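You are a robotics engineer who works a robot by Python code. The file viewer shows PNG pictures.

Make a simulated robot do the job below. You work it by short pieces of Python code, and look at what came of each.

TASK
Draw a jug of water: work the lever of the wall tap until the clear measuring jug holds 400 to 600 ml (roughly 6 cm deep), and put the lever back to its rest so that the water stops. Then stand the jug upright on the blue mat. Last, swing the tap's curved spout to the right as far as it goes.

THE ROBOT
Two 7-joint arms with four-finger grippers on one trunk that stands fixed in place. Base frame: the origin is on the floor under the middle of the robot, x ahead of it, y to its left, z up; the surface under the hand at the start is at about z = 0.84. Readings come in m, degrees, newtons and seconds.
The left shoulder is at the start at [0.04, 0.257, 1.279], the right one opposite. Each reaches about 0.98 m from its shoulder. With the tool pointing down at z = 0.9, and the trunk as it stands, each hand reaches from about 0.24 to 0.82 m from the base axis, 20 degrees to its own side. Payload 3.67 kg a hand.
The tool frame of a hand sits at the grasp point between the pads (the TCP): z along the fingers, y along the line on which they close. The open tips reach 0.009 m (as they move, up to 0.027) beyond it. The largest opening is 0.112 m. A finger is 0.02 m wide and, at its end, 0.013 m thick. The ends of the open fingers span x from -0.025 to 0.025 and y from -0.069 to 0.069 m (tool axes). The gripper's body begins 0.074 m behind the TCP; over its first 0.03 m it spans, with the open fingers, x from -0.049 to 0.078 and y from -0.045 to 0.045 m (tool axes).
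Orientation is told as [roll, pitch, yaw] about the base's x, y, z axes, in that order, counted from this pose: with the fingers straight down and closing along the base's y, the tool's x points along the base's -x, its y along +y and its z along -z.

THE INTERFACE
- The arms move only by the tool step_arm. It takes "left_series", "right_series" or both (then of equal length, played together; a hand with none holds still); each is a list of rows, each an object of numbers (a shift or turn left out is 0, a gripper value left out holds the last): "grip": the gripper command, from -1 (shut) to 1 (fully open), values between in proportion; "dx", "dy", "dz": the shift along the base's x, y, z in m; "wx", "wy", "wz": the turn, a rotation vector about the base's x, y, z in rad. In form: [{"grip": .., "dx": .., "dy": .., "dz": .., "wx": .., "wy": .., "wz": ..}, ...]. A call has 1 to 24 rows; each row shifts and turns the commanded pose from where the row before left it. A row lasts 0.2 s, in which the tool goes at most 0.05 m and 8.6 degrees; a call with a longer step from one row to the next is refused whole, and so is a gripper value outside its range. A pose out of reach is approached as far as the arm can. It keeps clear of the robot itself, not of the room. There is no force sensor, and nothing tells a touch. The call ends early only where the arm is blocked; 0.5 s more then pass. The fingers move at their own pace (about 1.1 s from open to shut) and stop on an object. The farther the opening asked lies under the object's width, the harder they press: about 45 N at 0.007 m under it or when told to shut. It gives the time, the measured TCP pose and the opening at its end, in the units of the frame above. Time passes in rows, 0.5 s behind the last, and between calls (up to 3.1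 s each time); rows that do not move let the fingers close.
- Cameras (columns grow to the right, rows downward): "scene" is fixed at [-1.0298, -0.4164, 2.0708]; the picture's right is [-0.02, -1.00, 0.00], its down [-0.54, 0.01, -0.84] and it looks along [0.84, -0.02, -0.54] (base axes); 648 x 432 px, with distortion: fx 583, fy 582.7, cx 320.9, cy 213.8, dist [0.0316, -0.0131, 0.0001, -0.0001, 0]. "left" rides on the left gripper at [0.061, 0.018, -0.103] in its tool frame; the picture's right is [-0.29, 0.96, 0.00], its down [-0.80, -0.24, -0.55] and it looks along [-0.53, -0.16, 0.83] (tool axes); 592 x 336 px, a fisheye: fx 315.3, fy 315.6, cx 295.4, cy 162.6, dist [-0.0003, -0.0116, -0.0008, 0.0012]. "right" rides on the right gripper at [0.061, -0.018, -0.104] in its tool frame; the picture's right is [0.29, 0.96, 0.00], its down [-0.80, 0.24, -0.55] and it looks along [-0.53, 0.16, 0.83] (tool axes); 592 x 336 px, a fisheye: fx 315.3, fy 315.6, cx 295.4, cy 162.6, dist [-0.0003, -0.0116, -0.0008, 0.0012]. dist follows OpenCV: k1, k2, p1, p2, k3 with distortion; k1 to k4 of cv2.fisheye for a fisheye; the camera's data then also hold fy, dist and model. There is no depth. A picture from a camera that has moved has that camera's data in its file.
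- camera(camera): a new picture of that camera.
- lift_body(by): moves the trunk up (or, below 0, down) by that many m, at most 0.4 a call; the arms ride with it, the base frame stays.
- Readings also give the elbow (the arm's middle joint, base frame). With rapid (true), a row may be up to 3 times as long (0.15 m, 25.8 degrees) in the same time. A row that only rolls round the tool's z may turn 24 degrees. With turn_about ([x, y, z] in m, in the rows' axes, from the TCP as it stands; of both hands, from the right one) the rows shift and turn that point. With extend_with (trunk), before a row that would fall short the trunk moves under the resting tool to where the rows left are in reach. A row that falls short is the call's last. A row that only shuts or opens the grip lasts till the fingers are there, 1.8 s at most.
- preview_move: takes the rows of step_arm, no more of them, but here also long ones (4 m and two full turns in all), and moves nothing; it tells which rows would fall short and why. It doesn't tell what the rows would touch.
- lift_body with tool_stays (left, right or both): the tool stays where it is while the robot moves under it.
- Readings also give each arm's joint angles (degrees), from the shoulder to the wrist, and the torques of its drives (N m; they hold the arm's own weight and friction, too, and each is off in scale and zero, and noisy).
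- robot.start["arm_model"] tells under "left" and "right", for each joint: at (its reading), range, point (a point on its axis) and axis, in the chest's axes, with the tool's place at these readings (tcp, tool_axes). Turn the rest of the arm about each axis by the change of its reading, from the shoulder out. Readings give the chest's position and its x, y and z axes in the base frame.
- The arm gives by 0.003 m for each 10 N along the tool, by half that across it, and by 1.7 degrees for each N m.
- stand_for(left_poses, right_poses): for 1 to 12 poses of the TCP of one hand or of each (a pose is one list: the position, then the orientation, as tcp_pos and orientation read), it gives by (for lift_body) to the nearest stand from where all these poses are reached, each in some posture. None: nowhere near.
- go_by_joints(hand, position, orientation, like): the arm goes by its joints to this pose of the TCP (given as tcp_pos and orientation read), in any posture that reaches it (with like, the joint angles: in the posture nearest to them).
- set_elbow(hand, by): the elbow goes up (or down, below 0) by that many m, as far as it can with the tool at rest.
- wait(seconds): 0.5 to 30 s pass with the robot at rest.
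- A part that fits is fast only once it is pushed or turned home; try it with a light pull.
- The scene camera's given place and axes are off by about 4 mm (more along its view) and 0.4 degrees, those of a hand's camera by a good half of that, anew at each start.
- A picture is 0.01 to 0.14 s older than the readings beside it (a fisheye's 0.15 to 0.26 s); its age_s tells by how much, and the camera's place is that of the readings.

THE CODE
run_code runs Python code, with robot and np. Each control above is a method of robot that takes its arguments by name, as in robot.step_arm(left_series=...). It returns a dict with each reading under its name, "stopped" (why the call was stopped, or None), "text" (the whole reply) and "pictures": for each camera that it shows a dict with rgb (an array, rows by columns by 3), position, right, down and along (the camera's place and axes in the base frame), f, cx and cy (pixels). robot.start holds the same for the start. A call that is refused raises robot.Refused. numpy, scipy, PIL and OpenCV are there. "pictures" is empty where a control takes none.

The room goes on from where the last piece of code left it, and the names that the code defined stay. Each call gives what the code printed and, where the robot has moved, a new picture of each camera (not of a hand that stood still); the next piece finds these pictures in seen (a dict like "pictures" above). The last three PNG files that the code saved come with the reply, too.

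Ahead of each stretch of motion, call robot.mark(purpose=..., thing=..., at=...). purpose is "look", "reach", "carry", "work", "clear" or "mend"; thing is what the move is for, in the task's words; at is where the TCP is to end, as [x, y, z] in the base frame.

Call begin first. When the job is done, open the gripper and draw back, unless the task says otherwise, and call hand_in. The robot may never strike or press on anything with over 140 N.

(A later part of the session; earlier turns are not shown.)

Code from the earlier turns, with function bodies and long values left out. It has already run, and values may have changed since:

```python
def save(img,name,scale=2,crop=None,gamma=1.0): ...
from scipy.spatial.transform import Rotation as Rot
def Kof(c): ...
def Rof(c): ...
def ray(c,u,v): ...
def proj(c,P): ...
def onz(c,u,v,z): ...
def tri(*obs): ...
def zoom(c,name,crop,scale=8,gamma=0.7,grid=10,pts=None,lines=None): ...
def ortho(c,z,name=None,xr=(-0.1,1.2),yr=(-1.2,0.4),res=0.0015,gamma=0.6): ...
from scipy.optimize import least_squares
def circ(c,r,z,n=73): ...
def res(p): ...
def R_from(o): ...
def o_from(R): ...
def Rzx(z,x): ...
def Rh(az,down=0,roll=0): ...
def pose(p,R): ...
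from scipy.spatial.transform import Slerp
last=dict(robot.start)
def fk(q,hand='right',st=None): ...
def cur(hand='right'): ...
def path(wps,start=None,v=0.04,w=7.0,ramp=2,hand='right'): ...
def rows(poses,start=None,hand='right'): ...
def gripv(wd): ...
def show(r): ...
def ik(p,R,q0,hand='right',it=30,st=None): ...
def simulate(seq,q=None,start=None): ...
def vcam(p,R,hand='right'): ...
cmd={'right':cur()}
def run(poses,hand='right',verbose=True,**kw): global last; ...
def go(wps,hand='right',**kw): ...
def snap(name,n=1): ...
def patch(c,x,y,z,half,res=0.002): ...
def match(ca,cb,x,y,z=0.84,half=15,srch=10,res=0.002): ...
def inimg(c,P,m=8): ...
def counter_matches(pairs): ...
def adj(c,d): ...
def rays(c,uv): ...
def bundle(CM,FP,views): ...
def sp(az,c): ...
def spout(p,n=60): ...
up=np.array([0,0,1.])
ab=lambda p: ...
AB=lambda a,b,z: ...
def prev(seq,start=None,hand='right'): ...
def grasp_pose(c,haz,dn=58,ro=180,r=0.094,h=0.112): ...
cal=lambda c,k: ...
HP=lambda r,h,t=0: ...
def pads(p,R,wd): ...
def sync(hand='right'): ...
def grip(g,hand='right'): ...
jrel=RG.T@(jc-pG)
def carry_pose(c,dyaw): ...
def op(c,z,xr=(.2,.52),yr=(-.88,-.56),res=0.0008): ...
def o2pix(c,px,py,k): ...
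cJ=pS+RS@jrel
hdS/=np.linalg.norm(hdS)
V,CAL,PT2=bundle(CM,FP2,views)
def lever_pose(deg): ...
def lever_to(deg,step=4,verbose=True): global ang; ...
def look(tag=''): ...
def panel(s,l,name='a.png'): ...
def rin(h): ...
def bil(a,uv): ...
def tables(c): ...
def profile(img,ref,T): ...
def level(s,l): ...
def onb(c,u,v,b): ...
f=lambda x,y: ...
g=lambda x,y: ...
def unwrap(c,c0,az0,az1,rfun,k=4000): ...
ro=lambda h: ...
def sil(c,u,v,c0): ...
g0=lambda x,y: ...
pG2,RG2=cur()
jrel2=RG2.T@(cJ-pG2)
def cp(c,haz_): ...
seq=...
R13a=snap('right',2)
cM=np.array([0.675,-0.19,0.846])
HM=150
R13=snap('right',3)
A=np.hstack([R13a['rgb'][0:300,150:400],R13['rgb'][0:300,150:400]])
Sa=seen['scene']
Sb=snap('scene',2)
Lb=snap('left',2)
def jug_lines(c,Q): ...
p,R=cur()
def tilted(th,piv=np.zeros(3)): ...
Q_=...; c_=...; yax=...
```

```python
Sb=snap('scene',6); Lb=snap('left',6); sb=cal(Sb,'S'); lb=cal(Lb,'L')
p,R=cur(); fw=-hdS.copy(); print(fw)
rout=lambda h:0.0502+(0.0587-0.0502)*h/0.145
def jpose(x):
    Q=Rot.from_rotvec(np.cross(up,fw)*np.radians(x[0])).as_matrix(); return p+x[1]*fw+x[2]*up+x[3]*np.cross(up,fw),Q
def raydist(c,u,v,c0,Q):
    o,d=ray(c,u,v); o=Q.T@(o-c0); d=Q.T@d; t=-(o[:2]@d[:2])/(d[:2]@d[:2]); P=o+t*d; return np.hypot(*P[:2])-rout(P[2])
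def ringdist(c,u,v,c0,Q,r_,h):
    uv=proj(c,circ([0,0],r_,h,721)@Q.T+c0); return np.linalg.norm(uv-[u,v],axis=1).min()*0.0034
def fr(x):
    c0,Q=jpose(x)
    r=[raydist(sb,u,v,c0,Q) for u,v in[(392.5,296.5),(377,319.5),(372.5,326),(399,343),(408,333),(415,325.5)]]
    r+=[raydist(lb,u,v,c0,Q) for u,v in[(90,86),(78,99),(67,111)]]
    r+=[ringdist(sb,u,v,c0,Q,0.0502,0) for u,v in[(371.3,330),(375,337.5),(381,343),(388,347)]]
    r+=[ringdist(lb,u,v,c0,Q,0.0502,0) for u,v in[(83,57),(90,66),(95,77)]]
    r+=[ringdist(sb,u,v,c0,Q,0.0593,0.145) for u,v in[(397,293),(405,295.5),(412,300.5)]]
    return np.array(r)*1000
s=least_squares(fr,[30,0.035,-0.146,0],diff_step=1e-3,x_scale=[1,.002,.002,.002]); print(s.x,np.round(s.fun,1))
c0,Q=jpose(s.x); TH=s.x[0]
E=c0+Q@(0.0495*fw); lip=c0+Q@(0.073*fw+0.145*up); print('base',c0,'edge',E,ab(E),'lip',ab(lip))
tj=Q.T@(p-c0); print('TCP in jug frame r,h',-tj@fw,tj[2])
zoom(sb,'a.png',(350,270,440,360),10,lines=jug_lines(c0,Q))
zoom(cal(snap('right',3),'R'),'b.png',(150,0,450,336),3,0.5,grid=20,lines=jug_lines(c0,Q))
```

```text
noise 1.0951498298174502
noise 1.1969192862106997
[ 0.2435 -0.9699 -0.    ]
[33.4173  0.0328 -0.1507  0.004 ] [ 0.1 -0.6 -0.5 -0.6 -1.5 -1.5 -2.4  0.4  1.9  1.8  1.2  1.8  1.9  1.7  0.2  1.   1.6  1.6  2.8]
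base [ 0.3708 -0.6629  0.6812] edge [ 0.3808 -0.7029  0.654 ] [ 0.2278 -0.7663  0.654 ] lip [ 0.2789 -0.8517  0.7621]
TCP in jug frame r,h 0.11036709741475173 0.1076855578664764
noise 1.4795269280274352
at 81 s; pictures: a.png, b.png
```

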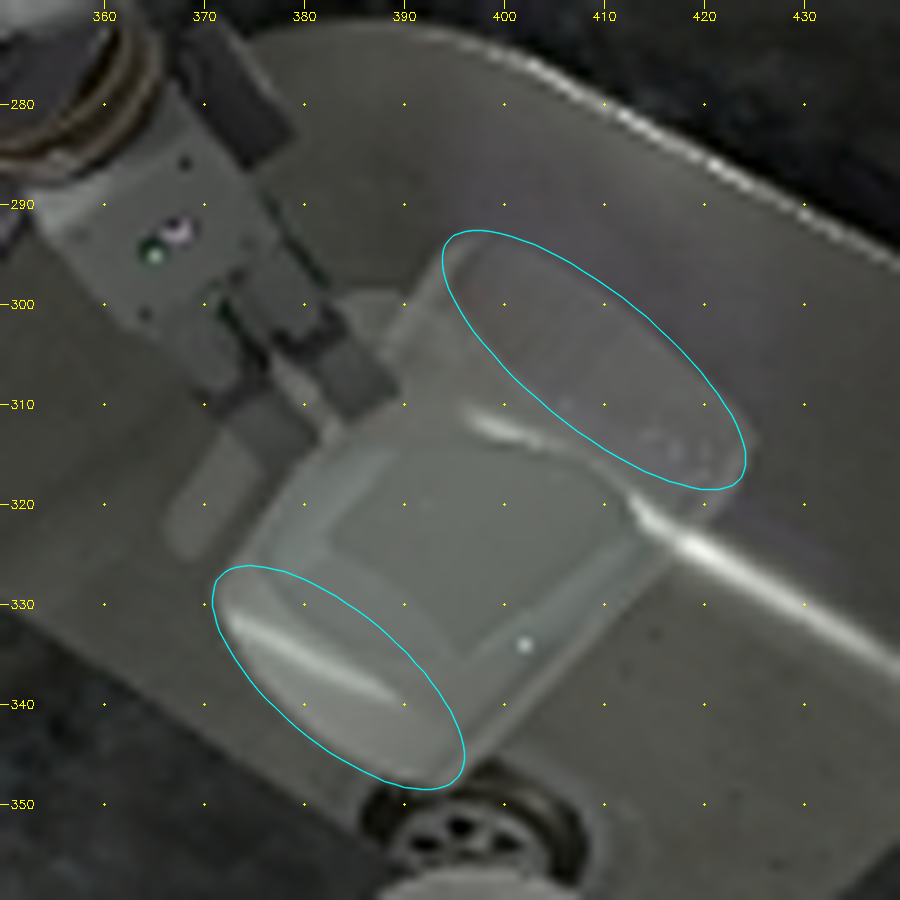

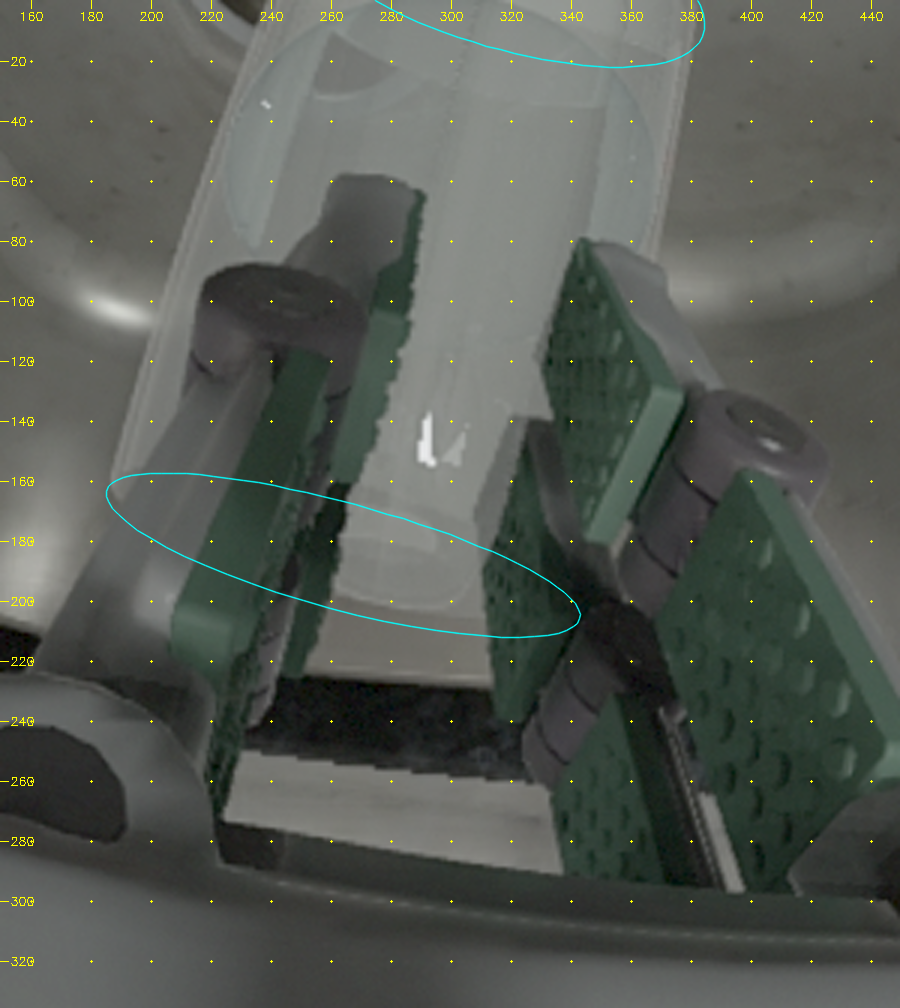

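```python
lat=np.cross(up,fw)
M=np.eye(3)-Q; c_un=p+R@jrel2; Q_un=R@RG2.T
Qs=Q@Q_un.T
A2=np.c_[fw,up]; sol=np.linalg.lstsq((np.eye(3)-Qs)@A2,(c0-p)-Qs@(c_un-p),rcond=None)[0]; print('pivot from TCP (fwd,up)',sol)
Pv=p+A2@sol; Pj=Q.T@(Pv-E); print('pivot from edge, jug frame',Pj@fw,Pj[2])
print('corner',[np.round(ab(onz(sb,u,v,.843)),3).tolist() for u,v in [(327,309),(329,314),(333,318.5),(328,302),(332,296.5)]])
rot=lambda th:Rot.from_rotvec(lat*np.radians(th)).as_matrix()
sync(); poses=[]; sh=0.02*fw+0.012*lat; print(lat)
def hand(Pn,st): return (Pn+rot(st)@(p-Pv),rot(st)@R,None)
E0=np.array([E[0],E[1],0.6525])
poses.append(hand(Pv+0.4*sh,0))
ths=[31,27.5,23.5,19.5,15.5,12]
for i,th in enumerate(ths): poses.append(hand(E0+sh*(0.85 if i==0 else 1)+rot(th)@Pj,7*(TH-th)/TH))
Pxy=E0+sh+rot(12)@Pj
for th in (8,4.5,1.5,0):
    q=Pxy.copy(); q[2]=(E0+rot(th)@Pj)[2]; poses.append(hand(q,7*(TH-th)/TH))
for q,Qq,_ in poses: print(np.round(q,4),'cam outer',np.round(ab(q+Qq@np.array([0.078,-0.018,-0.115])),3))
cF=poses[-1][0]+rot(7)@(Pv-p)-Pj-0.0495*fw; print('final centre',cF,ab(cF))
t=robot.preview_move(right_series=rows(poses,cmd['right']))['text'];print(t)
```

```text
pivot from TCP (fwd,up) [ 0.0024 -0.0287]
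pivot from edge, jug frame -0.14205722018665928 0.08503743660214699
corner [[0.1, -0.569, 0.843], [0.12, -0.557, 0.843], [0.142, -0.551, 0.843], [0.08, -0.595, 0.843], [0.071, -0.623, 0.843]]
[ 0.9699  0.2435 -0.    ]
[ 0.3655 -0.6386  0.8319] cam outer [ 0.146 -0.591  0.89 ]
[ 0.3715 -0.6402  0.8273] cam outer [ 0.144 -0.597  0.886]
[ 0.3719 -0.6345  0.8223] cam outer [ 0.14  -0.594  0.883]
[ 0.3697 -0.6256  0.8159] cam outer [ 0.135 -0.587  0.878]
[ 0.3675 -0.6171  0.8089] cam outer [ 0.131 -0.58   0.873]
[ 0.3655 -0.6092  0.8012] cam outer [ 0.128 -0.574  0.867]
[ 0.3639 -0.6026  0.794 ] cam outer [ 0.125 -0.569  0.862]
[ 0.364  -0.603   0.7853] cam outer [ 0.125 -0.57   0.855]
[ 0.3641 -0.6034  0.7772] cam outer [ 0.126 -0.571  0.848]
[ 0.3642 -0.6037  0.77  ] cam outer [ 0.127 -0.572  0.842]
[ 0.3642 -0.6038  0.7663] cam outer [ 0.127 -0.573  0.839]
final centre [ 0.3903 -0.6916  0.6525] [ 0.213  -0.765   0.6525]
every row is in reach
at 81 s; pictures: scene
```

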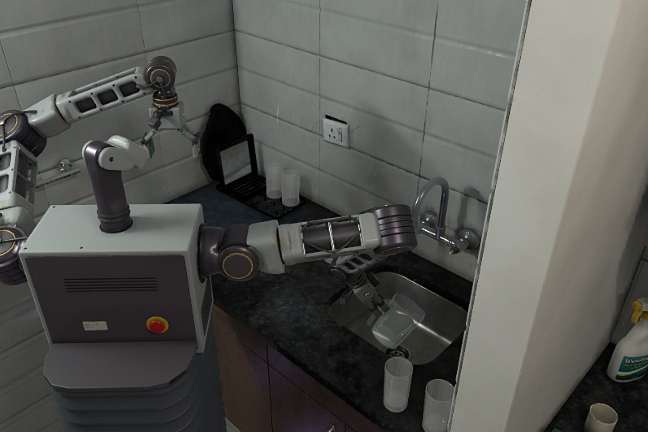

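```python
robot.mark(purpose='mend',thing='measuring jug',at=[float(x) for x in poses[-1][0]])
r=run(poses[:7])
Sc=snap('scene',3); Lc=snap('left',3)
Qe=rot(12); ce=E0+sh-Qe@(0.0495*fw)
zoom(cal(Sc,'S'),'a.png',(330,270,440,360),9,lines=jug_lines(ce,Qe))
zoom(cal(Lc,'L'),'b.png',(0,30,130,140),8,lines=jug_lines(ce,Qe))
```

```text
{'stopped': None, 'time': 83.2, 'right_tcp_pos': [0.3639, -0.6026, 0.7967], 'right_orientation': [0.3, -28.3, -74.6], 'right_opening': 0.0219, 'right_joint angles': [-4.9, 92.5, -40.4, 112.1, 39.1, -58.7, 123.1], 'right_joint torques': [10.88, 19.46, 6.4, 0.32, -0.68, -0.46, 0.13], 'right_elbow': [0.0647, -0.6074, 1.2727], 'chest position': [0.0042, -0.0022, 1.2763]}
err [0.     0.     0.0027] [-1.4848 -0.5791  0.1411]
noise 1.194892682733119
noise 3.3287397945733153
at 84 s; pictures: scene, right, a.png, b.png
```

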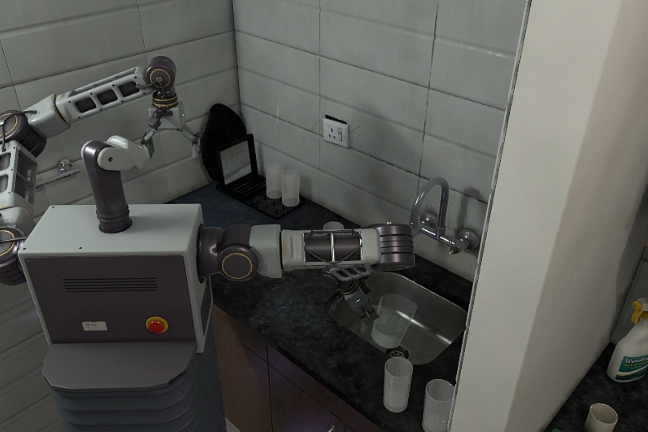

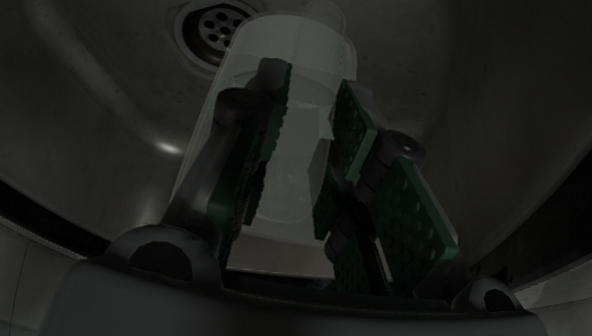

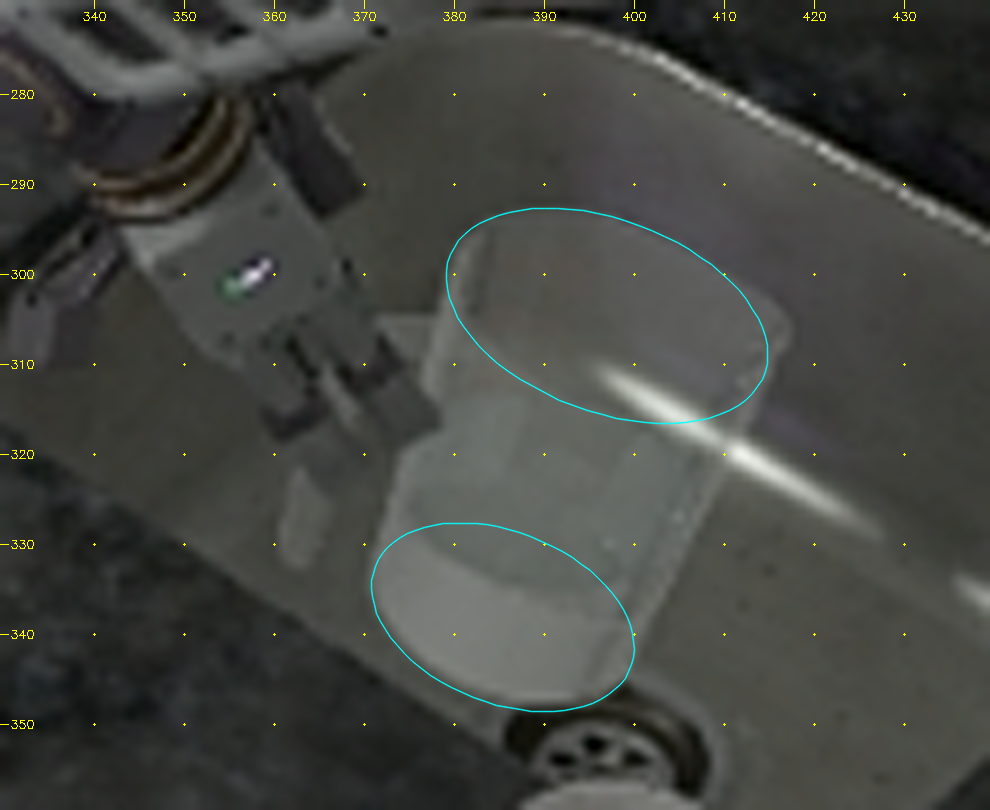

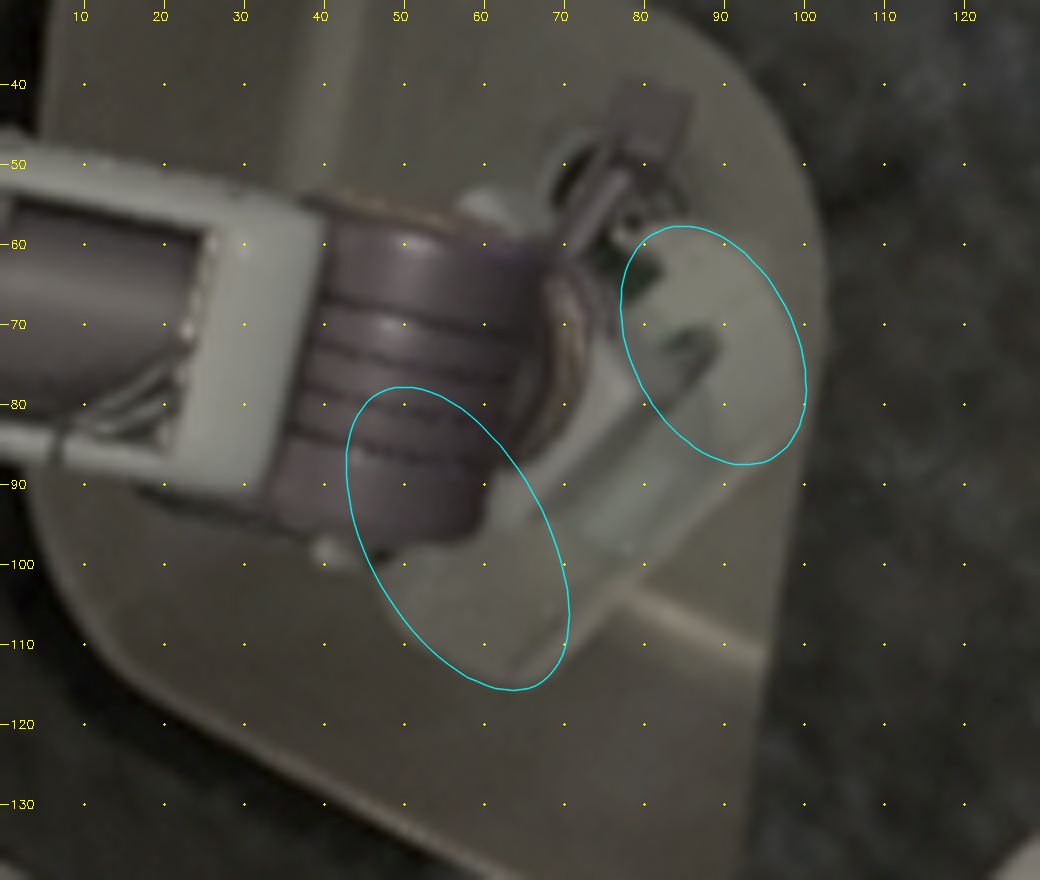

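```python
rest=[(q+[0,0,-0.002],Qq,None) for q,Qq,_ in poses[7:]]
r=run(rest)
Sd=snap('scene',4); Ld=snap('left',4); Rd=snap('right',3)
cF[2]=0.6515
zoom(cal(Sd,'S'),'a.png',(330,270,440,360),9,lines=jug_lines(cF,np.eye(3)))
zoom(cal(Ld,'L'),'b.png',(0,30,130,140),8,lines=jug_lines(cF,np.eye(3)))
zoom(cal(Rd,'R'),'c.png',(150,0,450,336),3,0.5,grid=20,lines=jug_lines(cF,np.eye(3)))
```

```text
{'stopped': None, 'time': 84.8, 'right_tcp_pos': [0.3643, -0.6031, 0.7652], 'right_orientation': [0.1, -25.5, -74.6], 'right_opening': 0.0219, 'right_joint angles': [-5.1, 88.2, -40.4, 107.6, 39.8, -56.8, 119.6], 'right_joint torques': [10.66, 19.69, 6.33, 1.73, -0.51, -0.14, 0.13], 'right_elbow': [0.0636, -0.6049, 1.246], 'chest position': [0.0043, -0.0026, 1.2763]}
err [0.0001 0.0007 0.0009] [-1.2698 -0.2788  0.0499]
noise 1.0969939297413709
noise 1.226304773237621
noise 1.4446802973430073
at 85 s; pictures: scene, right, a.png, b.png, c.png
```

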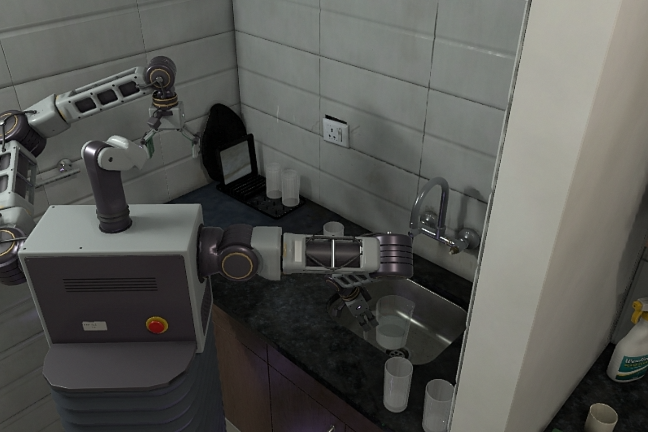

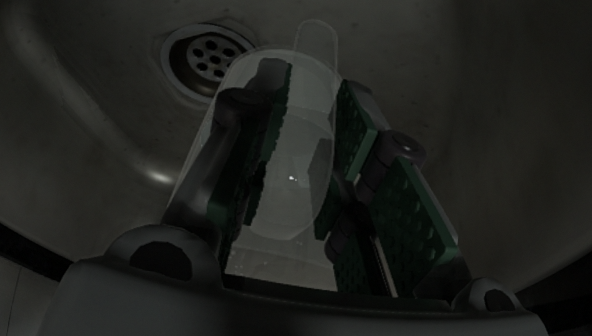

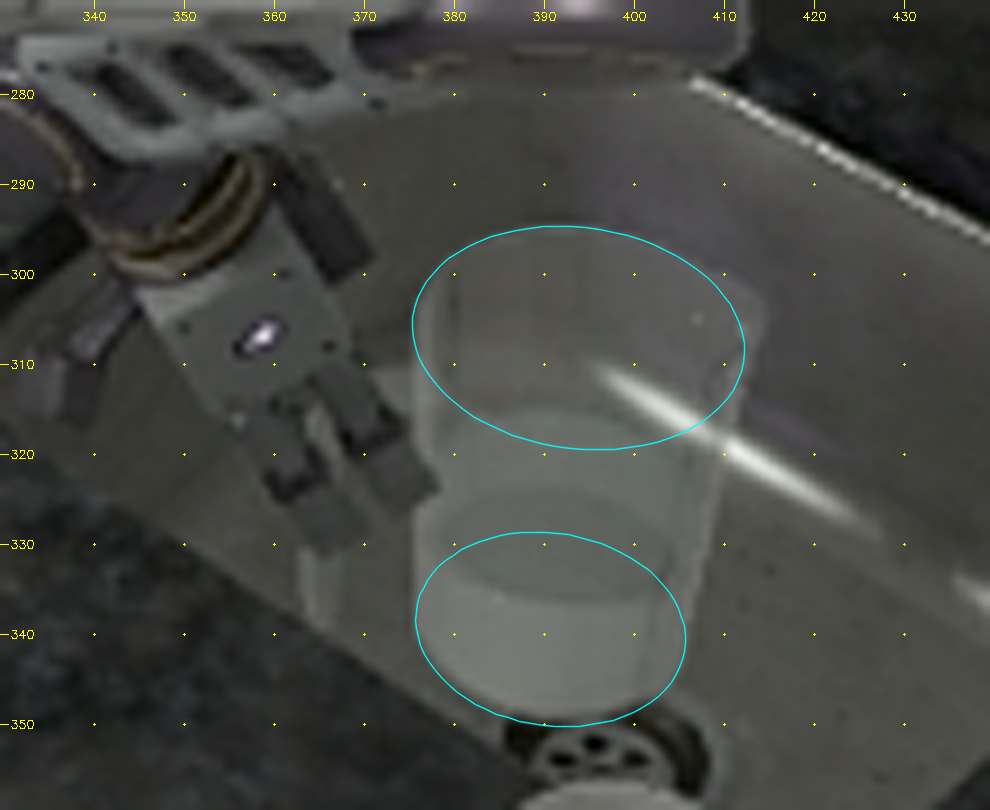

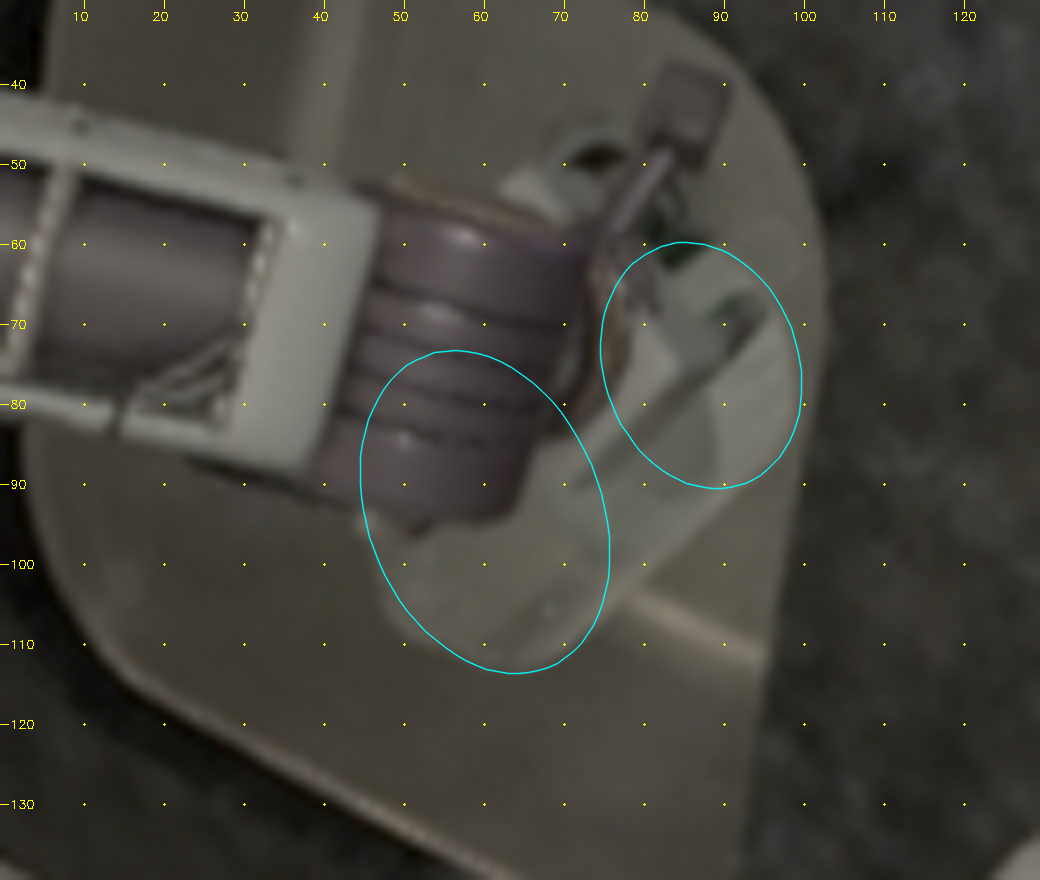

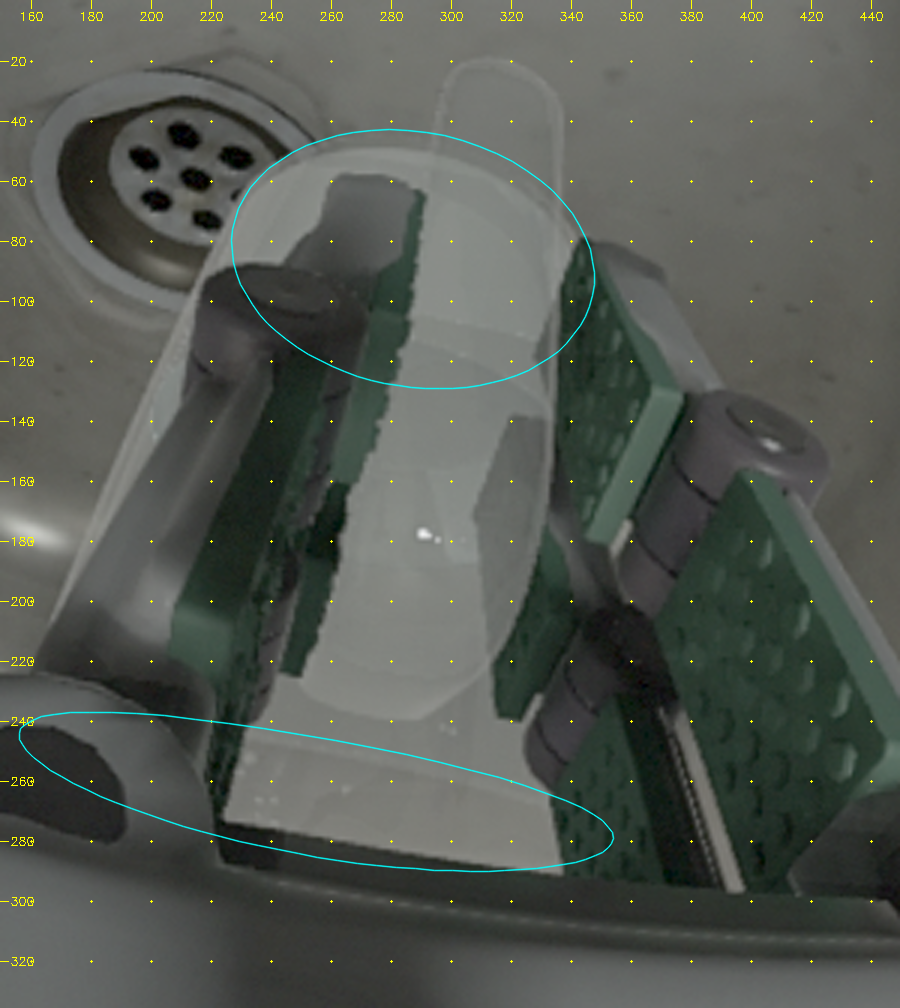

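```python
cF=cF+0.003*fw; cF[2]=0.6515
def rim_pose(c,azg,h=0.125,tilt=3.4):
    a=np.radians(azg); er=np.array([np.cos(a),np.sin(a),0]); t=np.radians(tilt)
    z=-up*np.cos(t)-er*np.sin(t); y=er*np.cos(t)-up*np.sin(t)
    return np.array(c)+er*(0.0533+(h-0.125)*np.tan(t))+h*up,np.c_[np.cross(y,z),y,z]
AZG=55
pr,Rr=rim_pose(cF,AZG); prer=pr-0.062*Rr[:,2]; print(pr,prer,o_from(Rr))
pc,Rc=cmd['right']; pm_,Rm_=cur(); sync()
w=[(pm_+0.008*hdS+[0,0,0.05],Rm_,gripv(0.04)),(np.array([0.395,-0.618,0.85]),Slerp([0,1],Rot.from_matrix([Rm_,Rr]))(0.6).as_matrix(),None),(prer,Rr,None)]
ps=path(w,cmd['right'],v=0.03,w=7); print(len(ps))
t=robot.preview_move(right_series=rows(ps,cmd['right']))['text'];print(t)
jr=Rr.T@(cF-pr)
def cq(c,dy):
    R=Rot.from_euler('z',dy,degrees=True).as_matrix()@Rr; return np.array(c)-R@jr,R
for dyM in (0,40,80):
    seq=[(prer,Rr),(pr,Rr),cq([cF[0],cF[1]+0.03,0.76],0),cq([0.385,-0.62,0.88],0),cq([0.40,-0.50,0.89],0.2*dyM),cq([0.49,-0.34,0.89],0.6*dyM),cq([0.675,-0.19,0.87],dyM),cq([0.675,-0.19,0.845],dyM)]
    print(dyM,prev(seq))
    if dyM==40: simulate([(str(i),p,R) for i,(p,R) in enumerate(seq)])
```

```text
[ 0.4216 -0.6508  0.7765] [ 0.4238 -0.6478  0.8384] [ -3.4   0.  -35. ]
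11
every row is in reach
0 every row is in reach
40 every row is in reach
0 [  5.  85. -31.  88.  83. -66.  36.] 0.0 elbow [ 0.0717 -0.6052  1.2337] wrist [ 0.4313 -0.6371  1.0595]
1 [  6.  77. -32.  81.  77. -65.  34.] 0.0 elbow [ 0.0773 -0.5948  1.1842] wrist [ 0.4292 -0.6401  0.9976]
2 [  4.  93. -29.  96.  87. -66.  41.] 0.0 elbow [ 0.0679 -0.6082  1.2798] wrist [ 0.4292 -0.6101  1.1061]
3 [  9. 108. -29. 108. 100. -69.  45.] 0.0 elbow [ 0.0525 -0.5949  1.3761] wrist [ 0.4231 -0.5656  1.2261]
4 [ -1.  96.  -7. 120.  89. -82.  57.] 0.0001 elbow [ 0.0727 -0.6062  1.3109] wrist [ 0.4302 -0.4409  1.2361]
5 [-47. 131.  32. 114. 106. -63.  58.] 0.0001 elbow [ 0.2376 -0.5083  1.4255] wrist [ 0.5027 -0.2748  1.2361]
6 [-66. 147.  53.  76. 113. -68.  39.] 0.1447 elbow [ 0.3298 -0.4262  1.385 ] wrist [ 0.6721 -0.242   1.2869]
7 [-66. 147.  51.  76. 113. -65.  39.] 0.1601 elbow [ 0.3298 -0.4268  1.3841] wrist [ 0.6723 -0.2492  1.2749]
80 every row is in reach
at 85 s; pictures: scene
```

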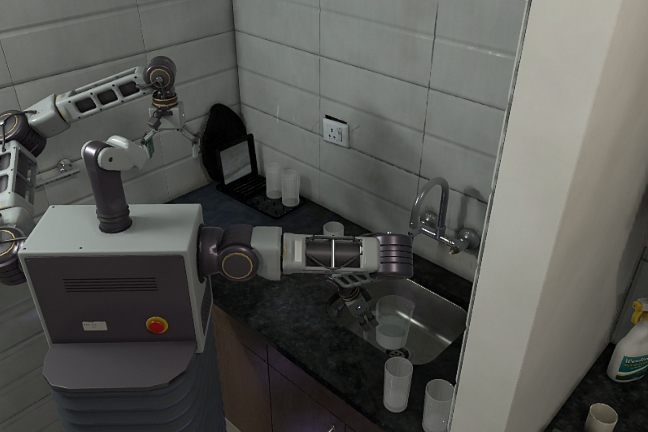

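```python
robot.mark(purpose='mend',thing='measuring jug',at=[float(x) for x in pr])
grip(gripv(0.04))
r=run(ps)
Re=snap('right',3); Re=snap('right',3); Se=snap('scene',3); Le=snap('left',3)
zoom(cal(Re,'R'),'a.png',(80,0,450,300),3.5,0.5,grid=20,lines=jug_lines(cF,np.eye(3))+[circ(cF,0.05,cF[2]+0.064)])
zoom(cal(Se,'S'),'b.png',(330,200,470,360),6,lines=jug_lines(cF,np.eye(3)))
```

```text
{'stopped': None, 'time': 85.3, 'right_tcp_pos': [0.3657, -0.6034, 0.7644], 'right_orientation': [0.3, -25.1, -74.8], 'right_opening': 0.0397, 'right_joint angles': [-5.1, 88.3, -40.5, 107.3, 40.5, -56.2, 119.2], 'right_joint torques': [10.39, 20.02, 6.31, 2.42, -0.45, -0.22, 0.06], 'right_elbow': [0.0625, -0.6054, 1.2468], 'chest position': [0.0038, -0.0045, 1.2783]}
{'stopped': None, 'time': 88.0, 'right_tcp_pos': [0.4236, -0.6485, 0.8378], 'right_orientation': [-3.2, 0.4, -35.2], 'right_opening': 0.0397, 'right_joint angles': [-0.9, 85.3, -24.4, 88.3, 83.0, -66.8, 36.5], 'right_joint torques': [13.89, 22.27, 8.87, 0.62, -0.17, 0.05, 0.17], 'right_elbow': [0.07, -0.6054, 1.2382], 'chest position': [0.0041, -0.0047, 1.2781]}
err [-0.0002 -0.0007 -0.0006] [ 0.3936  0.2123 -0.2007]
noise 2.258377827433803
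noise 1.5977310815991912
noise 1.0973589372796881
noise 2.4567133082607495
at 88 s; pictures: scene, right, a.png, b.png
```

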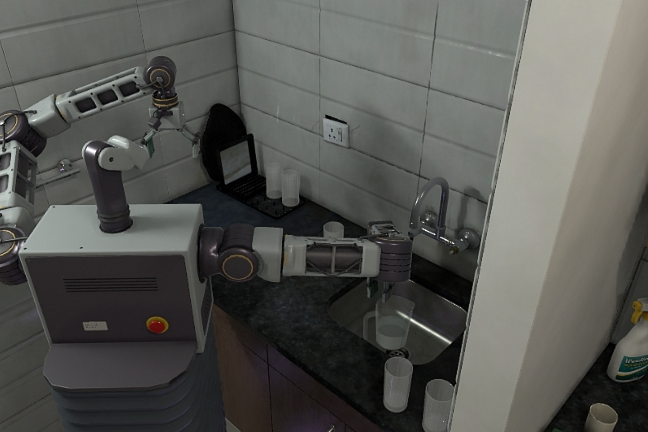

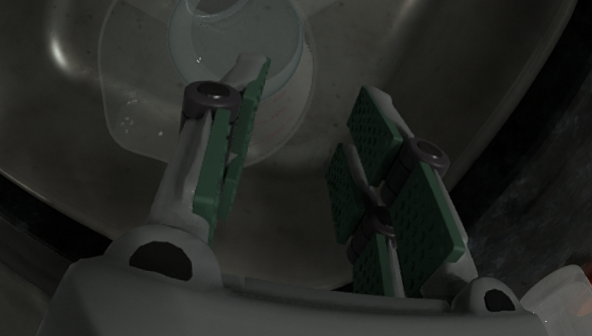

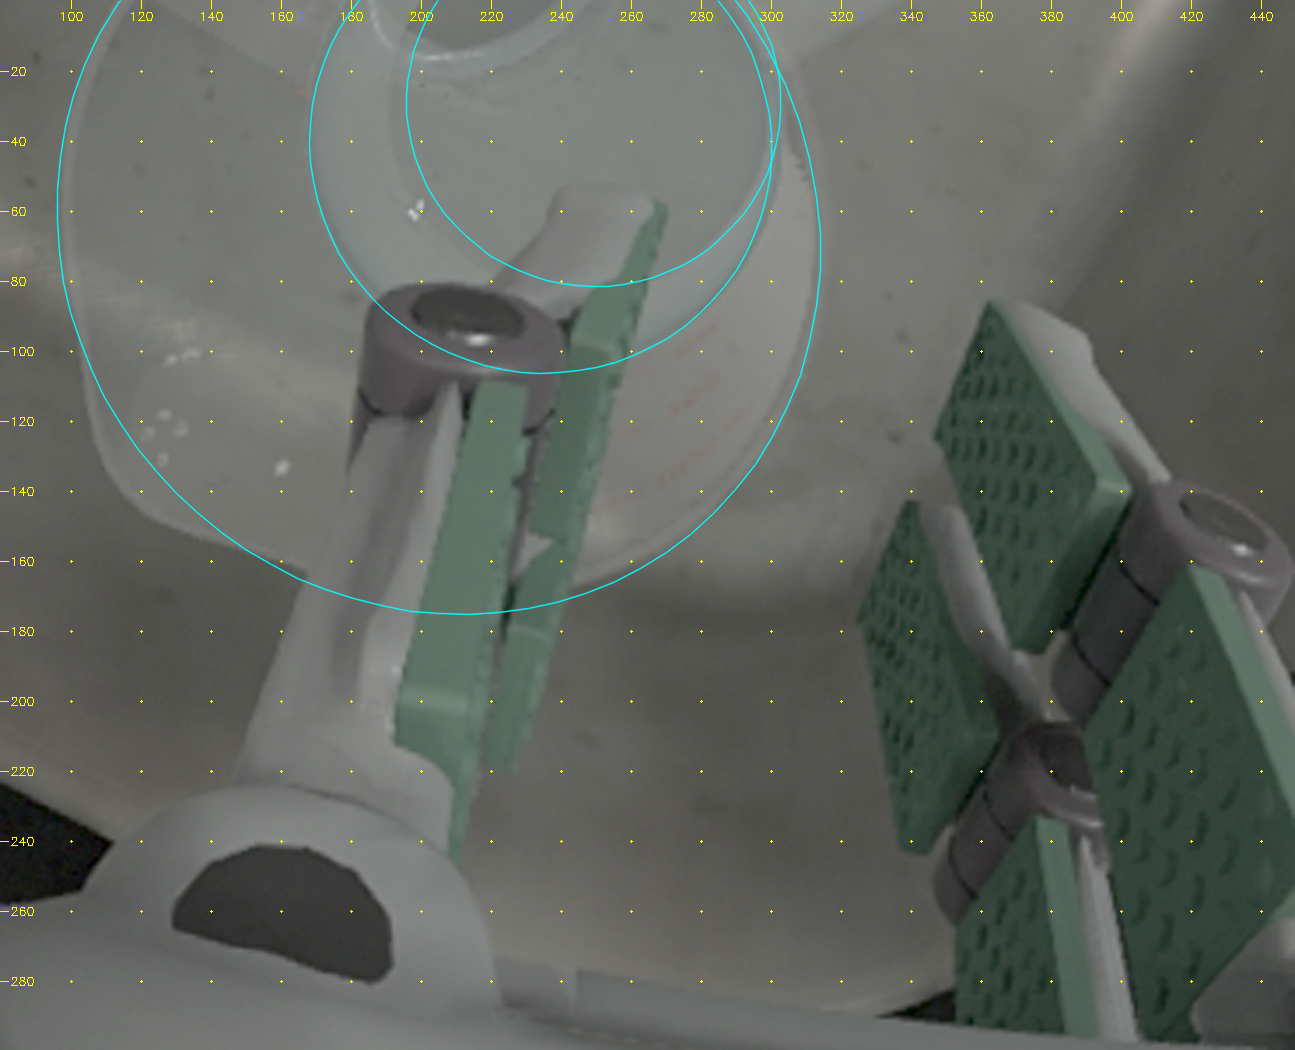

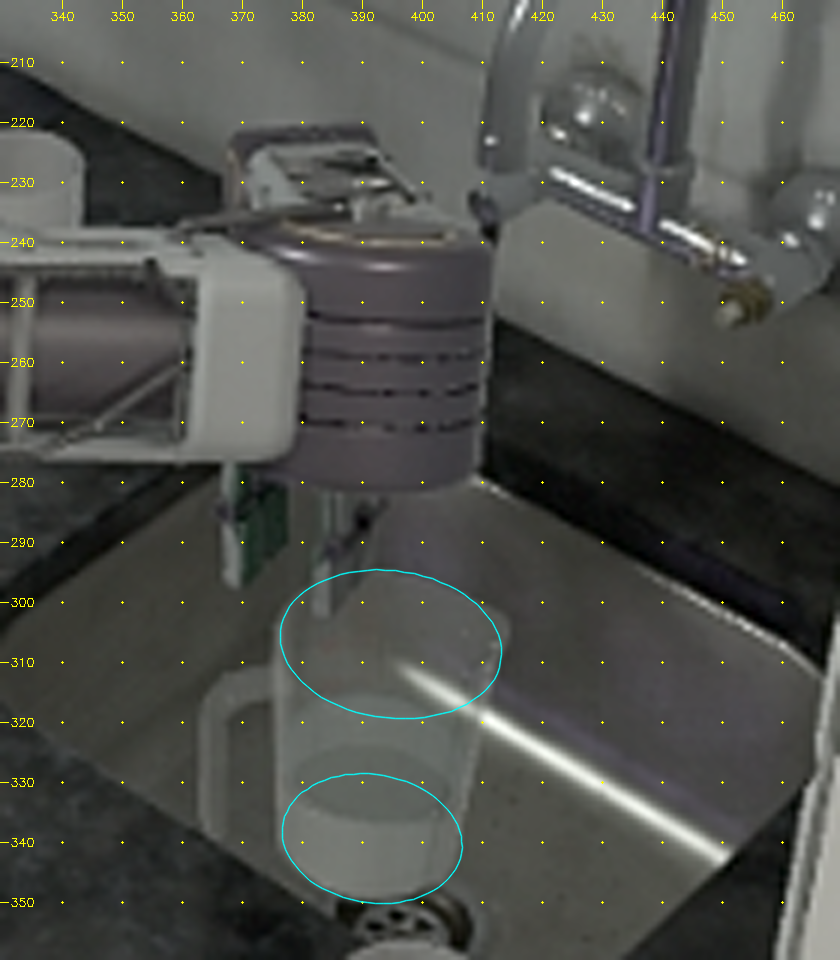

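```python
c=cal(Re,'R'); g=lambda x,y:((x+.5)/3.5-.5+80,(y+.5)/3.5-.5)
pts=[g(68,200),g(82,90),g(110,25),g(828,200),g(826,300),g(800,395),g(745,480),g(660,550),g(580,587),g(800,80)]
s=least_squares(lambda x:[np.hypot(*(onz(c,u,v,cF[2]+0.145)[:2]-x[:2]))-x[2] for u,v in pts],[cF[0],cF[1],0.059]); print(s.x,cF,np.round(s.fun,4))
cF2=np.array([s.x[0],s.x[1],cF[2]])
pr,Rr=rim_pose(cF2,AZG); sync()
robot.mark(purpose='mend',thing='measuring jug',at=[float(x) for x in pr])
r=go([(pr,Rr,gripv(0.03))],v=0.025,ramp=1)
Rf0=snap('right',2)
r=grip(-1)
r=robot.wait(seconds=0.5); last.update(r); show(r)
Rf=snap('right',2); Sf=snap('scene',3)
A=np.hstack([Rf0['rgb'][0:336,60:440],Rf['rgb'][0:336,60:440]]); save(A,'a.png',2,None,0.5)
zoom(cal(Sf,'S'),'b.png',(330,260,440,360),8,lines=jug_lines(cF2,np.eye(3)))
```

```text
[ 0.3902 -0.692   0.0587] [ 0.3911 -0.6945  0.6515] [-0.0002  0.0002 -0.     -0.0002 -0.0001  0.0003  0.0001 -0.0002 -0.      0.    ]
{'stopped': None, 'time': 89.9, 'right_tcp_pos': [0.4229, -0.6495, 0.7763], 'right_orientation': [-3.6, 0.1, -34.6], 'right_opening': 0.0295, 'right_joint angles': [1.5, 76.3, -26.4, 82.5, 75.0, -66.0, 34.6], 'right_joint torques': [13.23, 21.83, 8.52, 2.01, -0.01, 0.06, 0.09], 'right_elbow': [0.0706, -0.5952, 1.181], 'chest position': [0.0041, -0.0046, 1.2781]}
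err [ 0.0022 -0.0012 -0.0002] [-0.1072  0.1963  0.4002]
noise 1.0825374583562692
{'stopped': None, 'time': 90.7, 'right_tcp_pos': [0.423, -0.6495, 0.7766], 'right_orientation': [-3.7, 0.3, -34.6], 'right_opening': 0.0092, 'right_joint angles': [1.7, 76.2, -26.5, 82.4, 75.0, -66.3, 34.5], 'right_joint torques': [12.31, 22.18, 8.14, 2.25, 0.09, -0.14, 0.21], 'right_elbow': [0.0749, -0.5929, 1.1822], 'chest position': [0.0042, -0.0048, 1.2781]}
{'stopped': None, 'time': 91.2, 'right_tcp_pos': [0.4229, -0.6493, 0.7766], 'right_orientation': [-3.6, 0.4, -34.5], 'right_opening': 0.0092, 'right_joint angles': [1.6, 76.3, -26.5, 82.4, 75.0, -66.2, 34.4], 'right_joint torques': [12.45, 22.28, 7.6, 2.34, 0.02, -0.34, 0.22], 'right_elbow': [0.0737, -0.5924, 1.1806], 'chest position': [0.0043, -0.0046, 1.2781]}
noise 1.7834801316922766
noise 1.0952387712645448
at 91 s; pictures: scene, right, a.png, b.png
```

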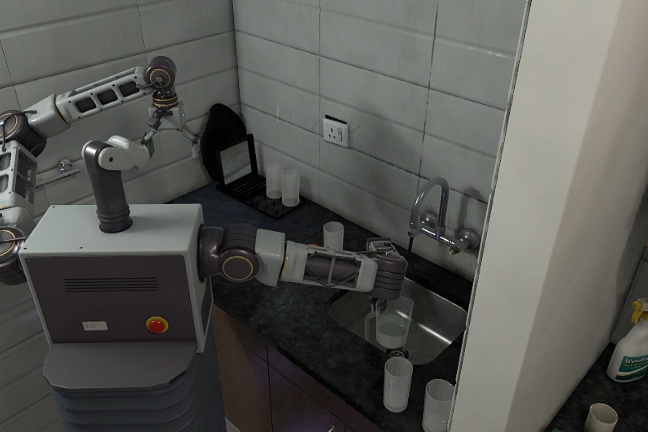

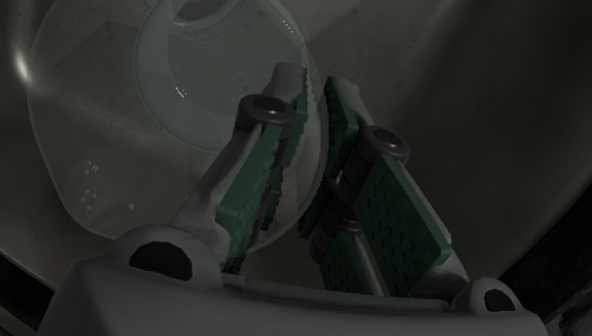

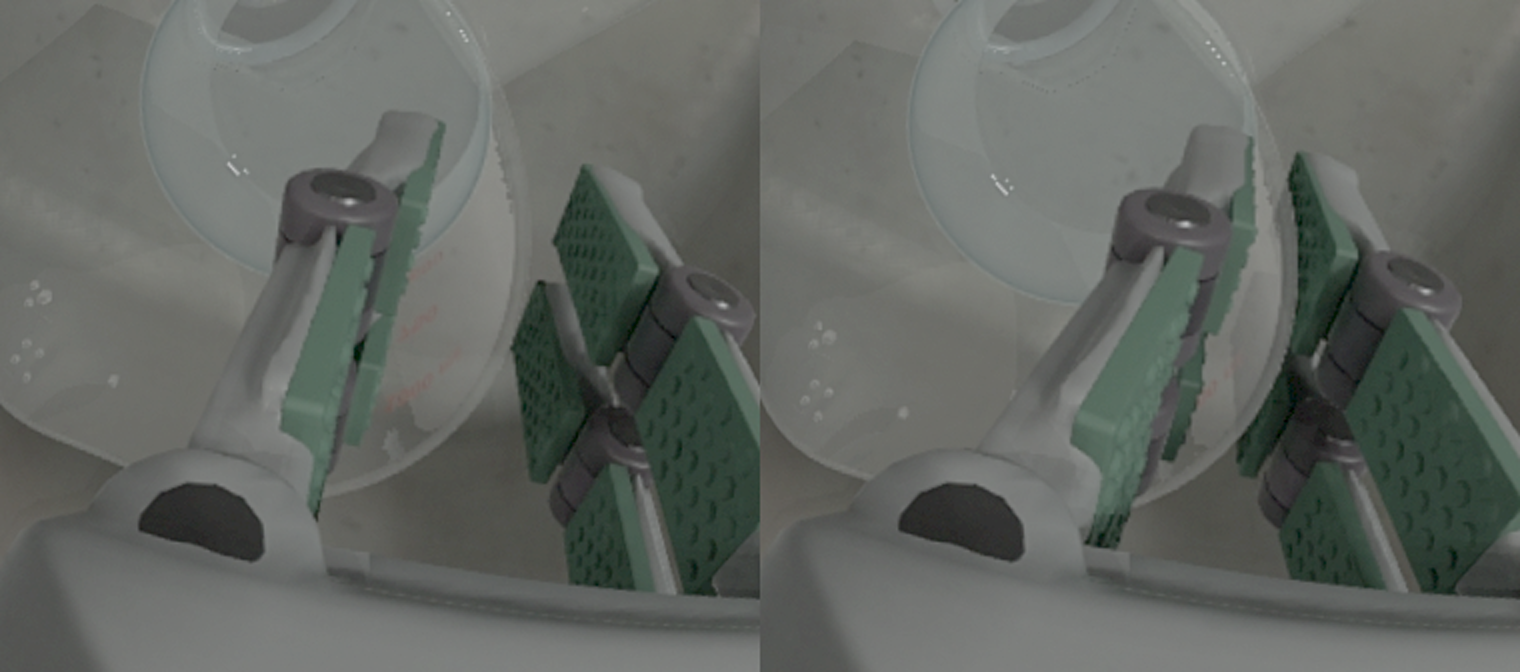

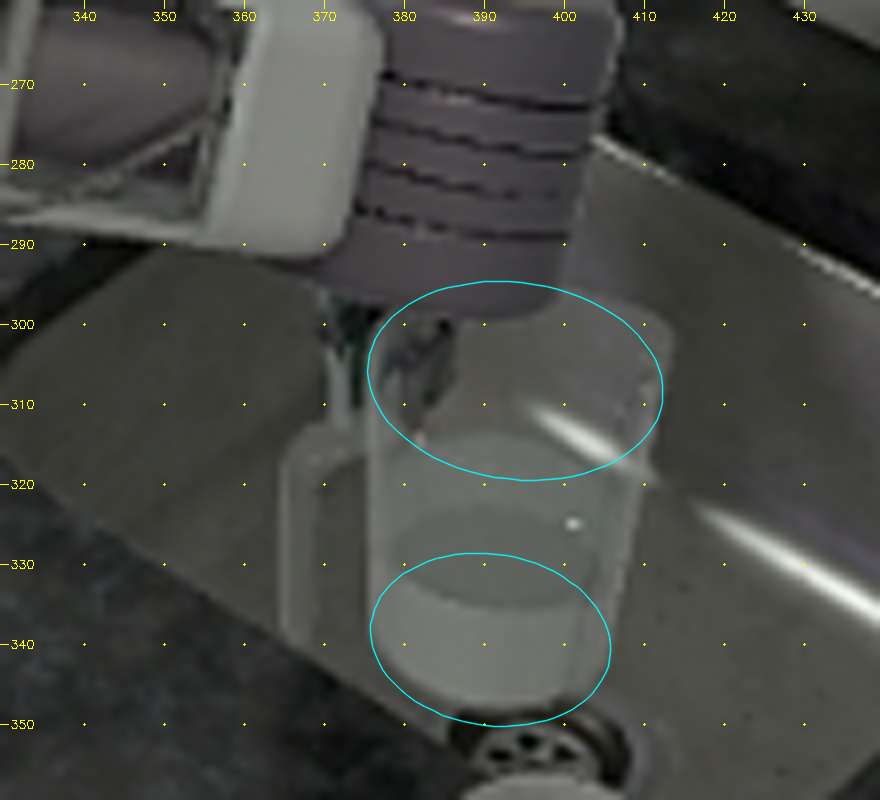

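```python
pR,RR=cur(); sync()
robot.mark(purpose='carry',thing='measuring jug',at=[0.67,-0.137,0.97])
r=run([(pR+np.array([0,0.005,0.035])*f_,RR,None) for f_ in (0.15,0.45,0.8,1.0)])
Rg1=snap('right',2); Rg1=snap('right',3); Sg=snap('scene',3); Lg=snap('left',3)
A=np.hstack([Rf['rgb'][0:336,0:400],Rg1['rgb'][0:336,0:400]]); save(A,'a.png',2,None,0.5)
p,R=cur(); cg=cF2+(p-pR)
zoom(cal(Sg,'S'),'b.png',(330,260,440,360),8,lines=jug_lines(cg,np.eye(3)))
zoom(cal(Lg,'L'),'c.png',(0,30,130,140),8,lines=jug_lines(cg,np.eye(3)))
```

```text
{'stopped': None, 'time': 92.5, 'right_tcp_pos': [0.424, -0.6437, 0.8122], 'right_orientation': [-2.9, 0.0, -34.7], 'right_opening': 0.0092, 'right_joint angles': [-1.1, 82.2, -24.8, 87.3, 79.9, -65.4, 36.6], 'right_joint torques': [15.71, 25.28, 11.02, 1.42, -0.38, -0.28, 0.15], 'right_elbow': [0.0685, -0.6038, 1.2183], 'chest position': [0.0058, -0.0037, 1.2781]}
err [0.0011 0.0006 0.0006] [ 0.3491 -0.7267 -0.2024]
noise 1.0980833698730676
noise 1.7933181394062594
noise 1.0963881200156511
noise 1.339476708178807
at 92 s; pictures: scene, right, a.png, b.png, c.png
```

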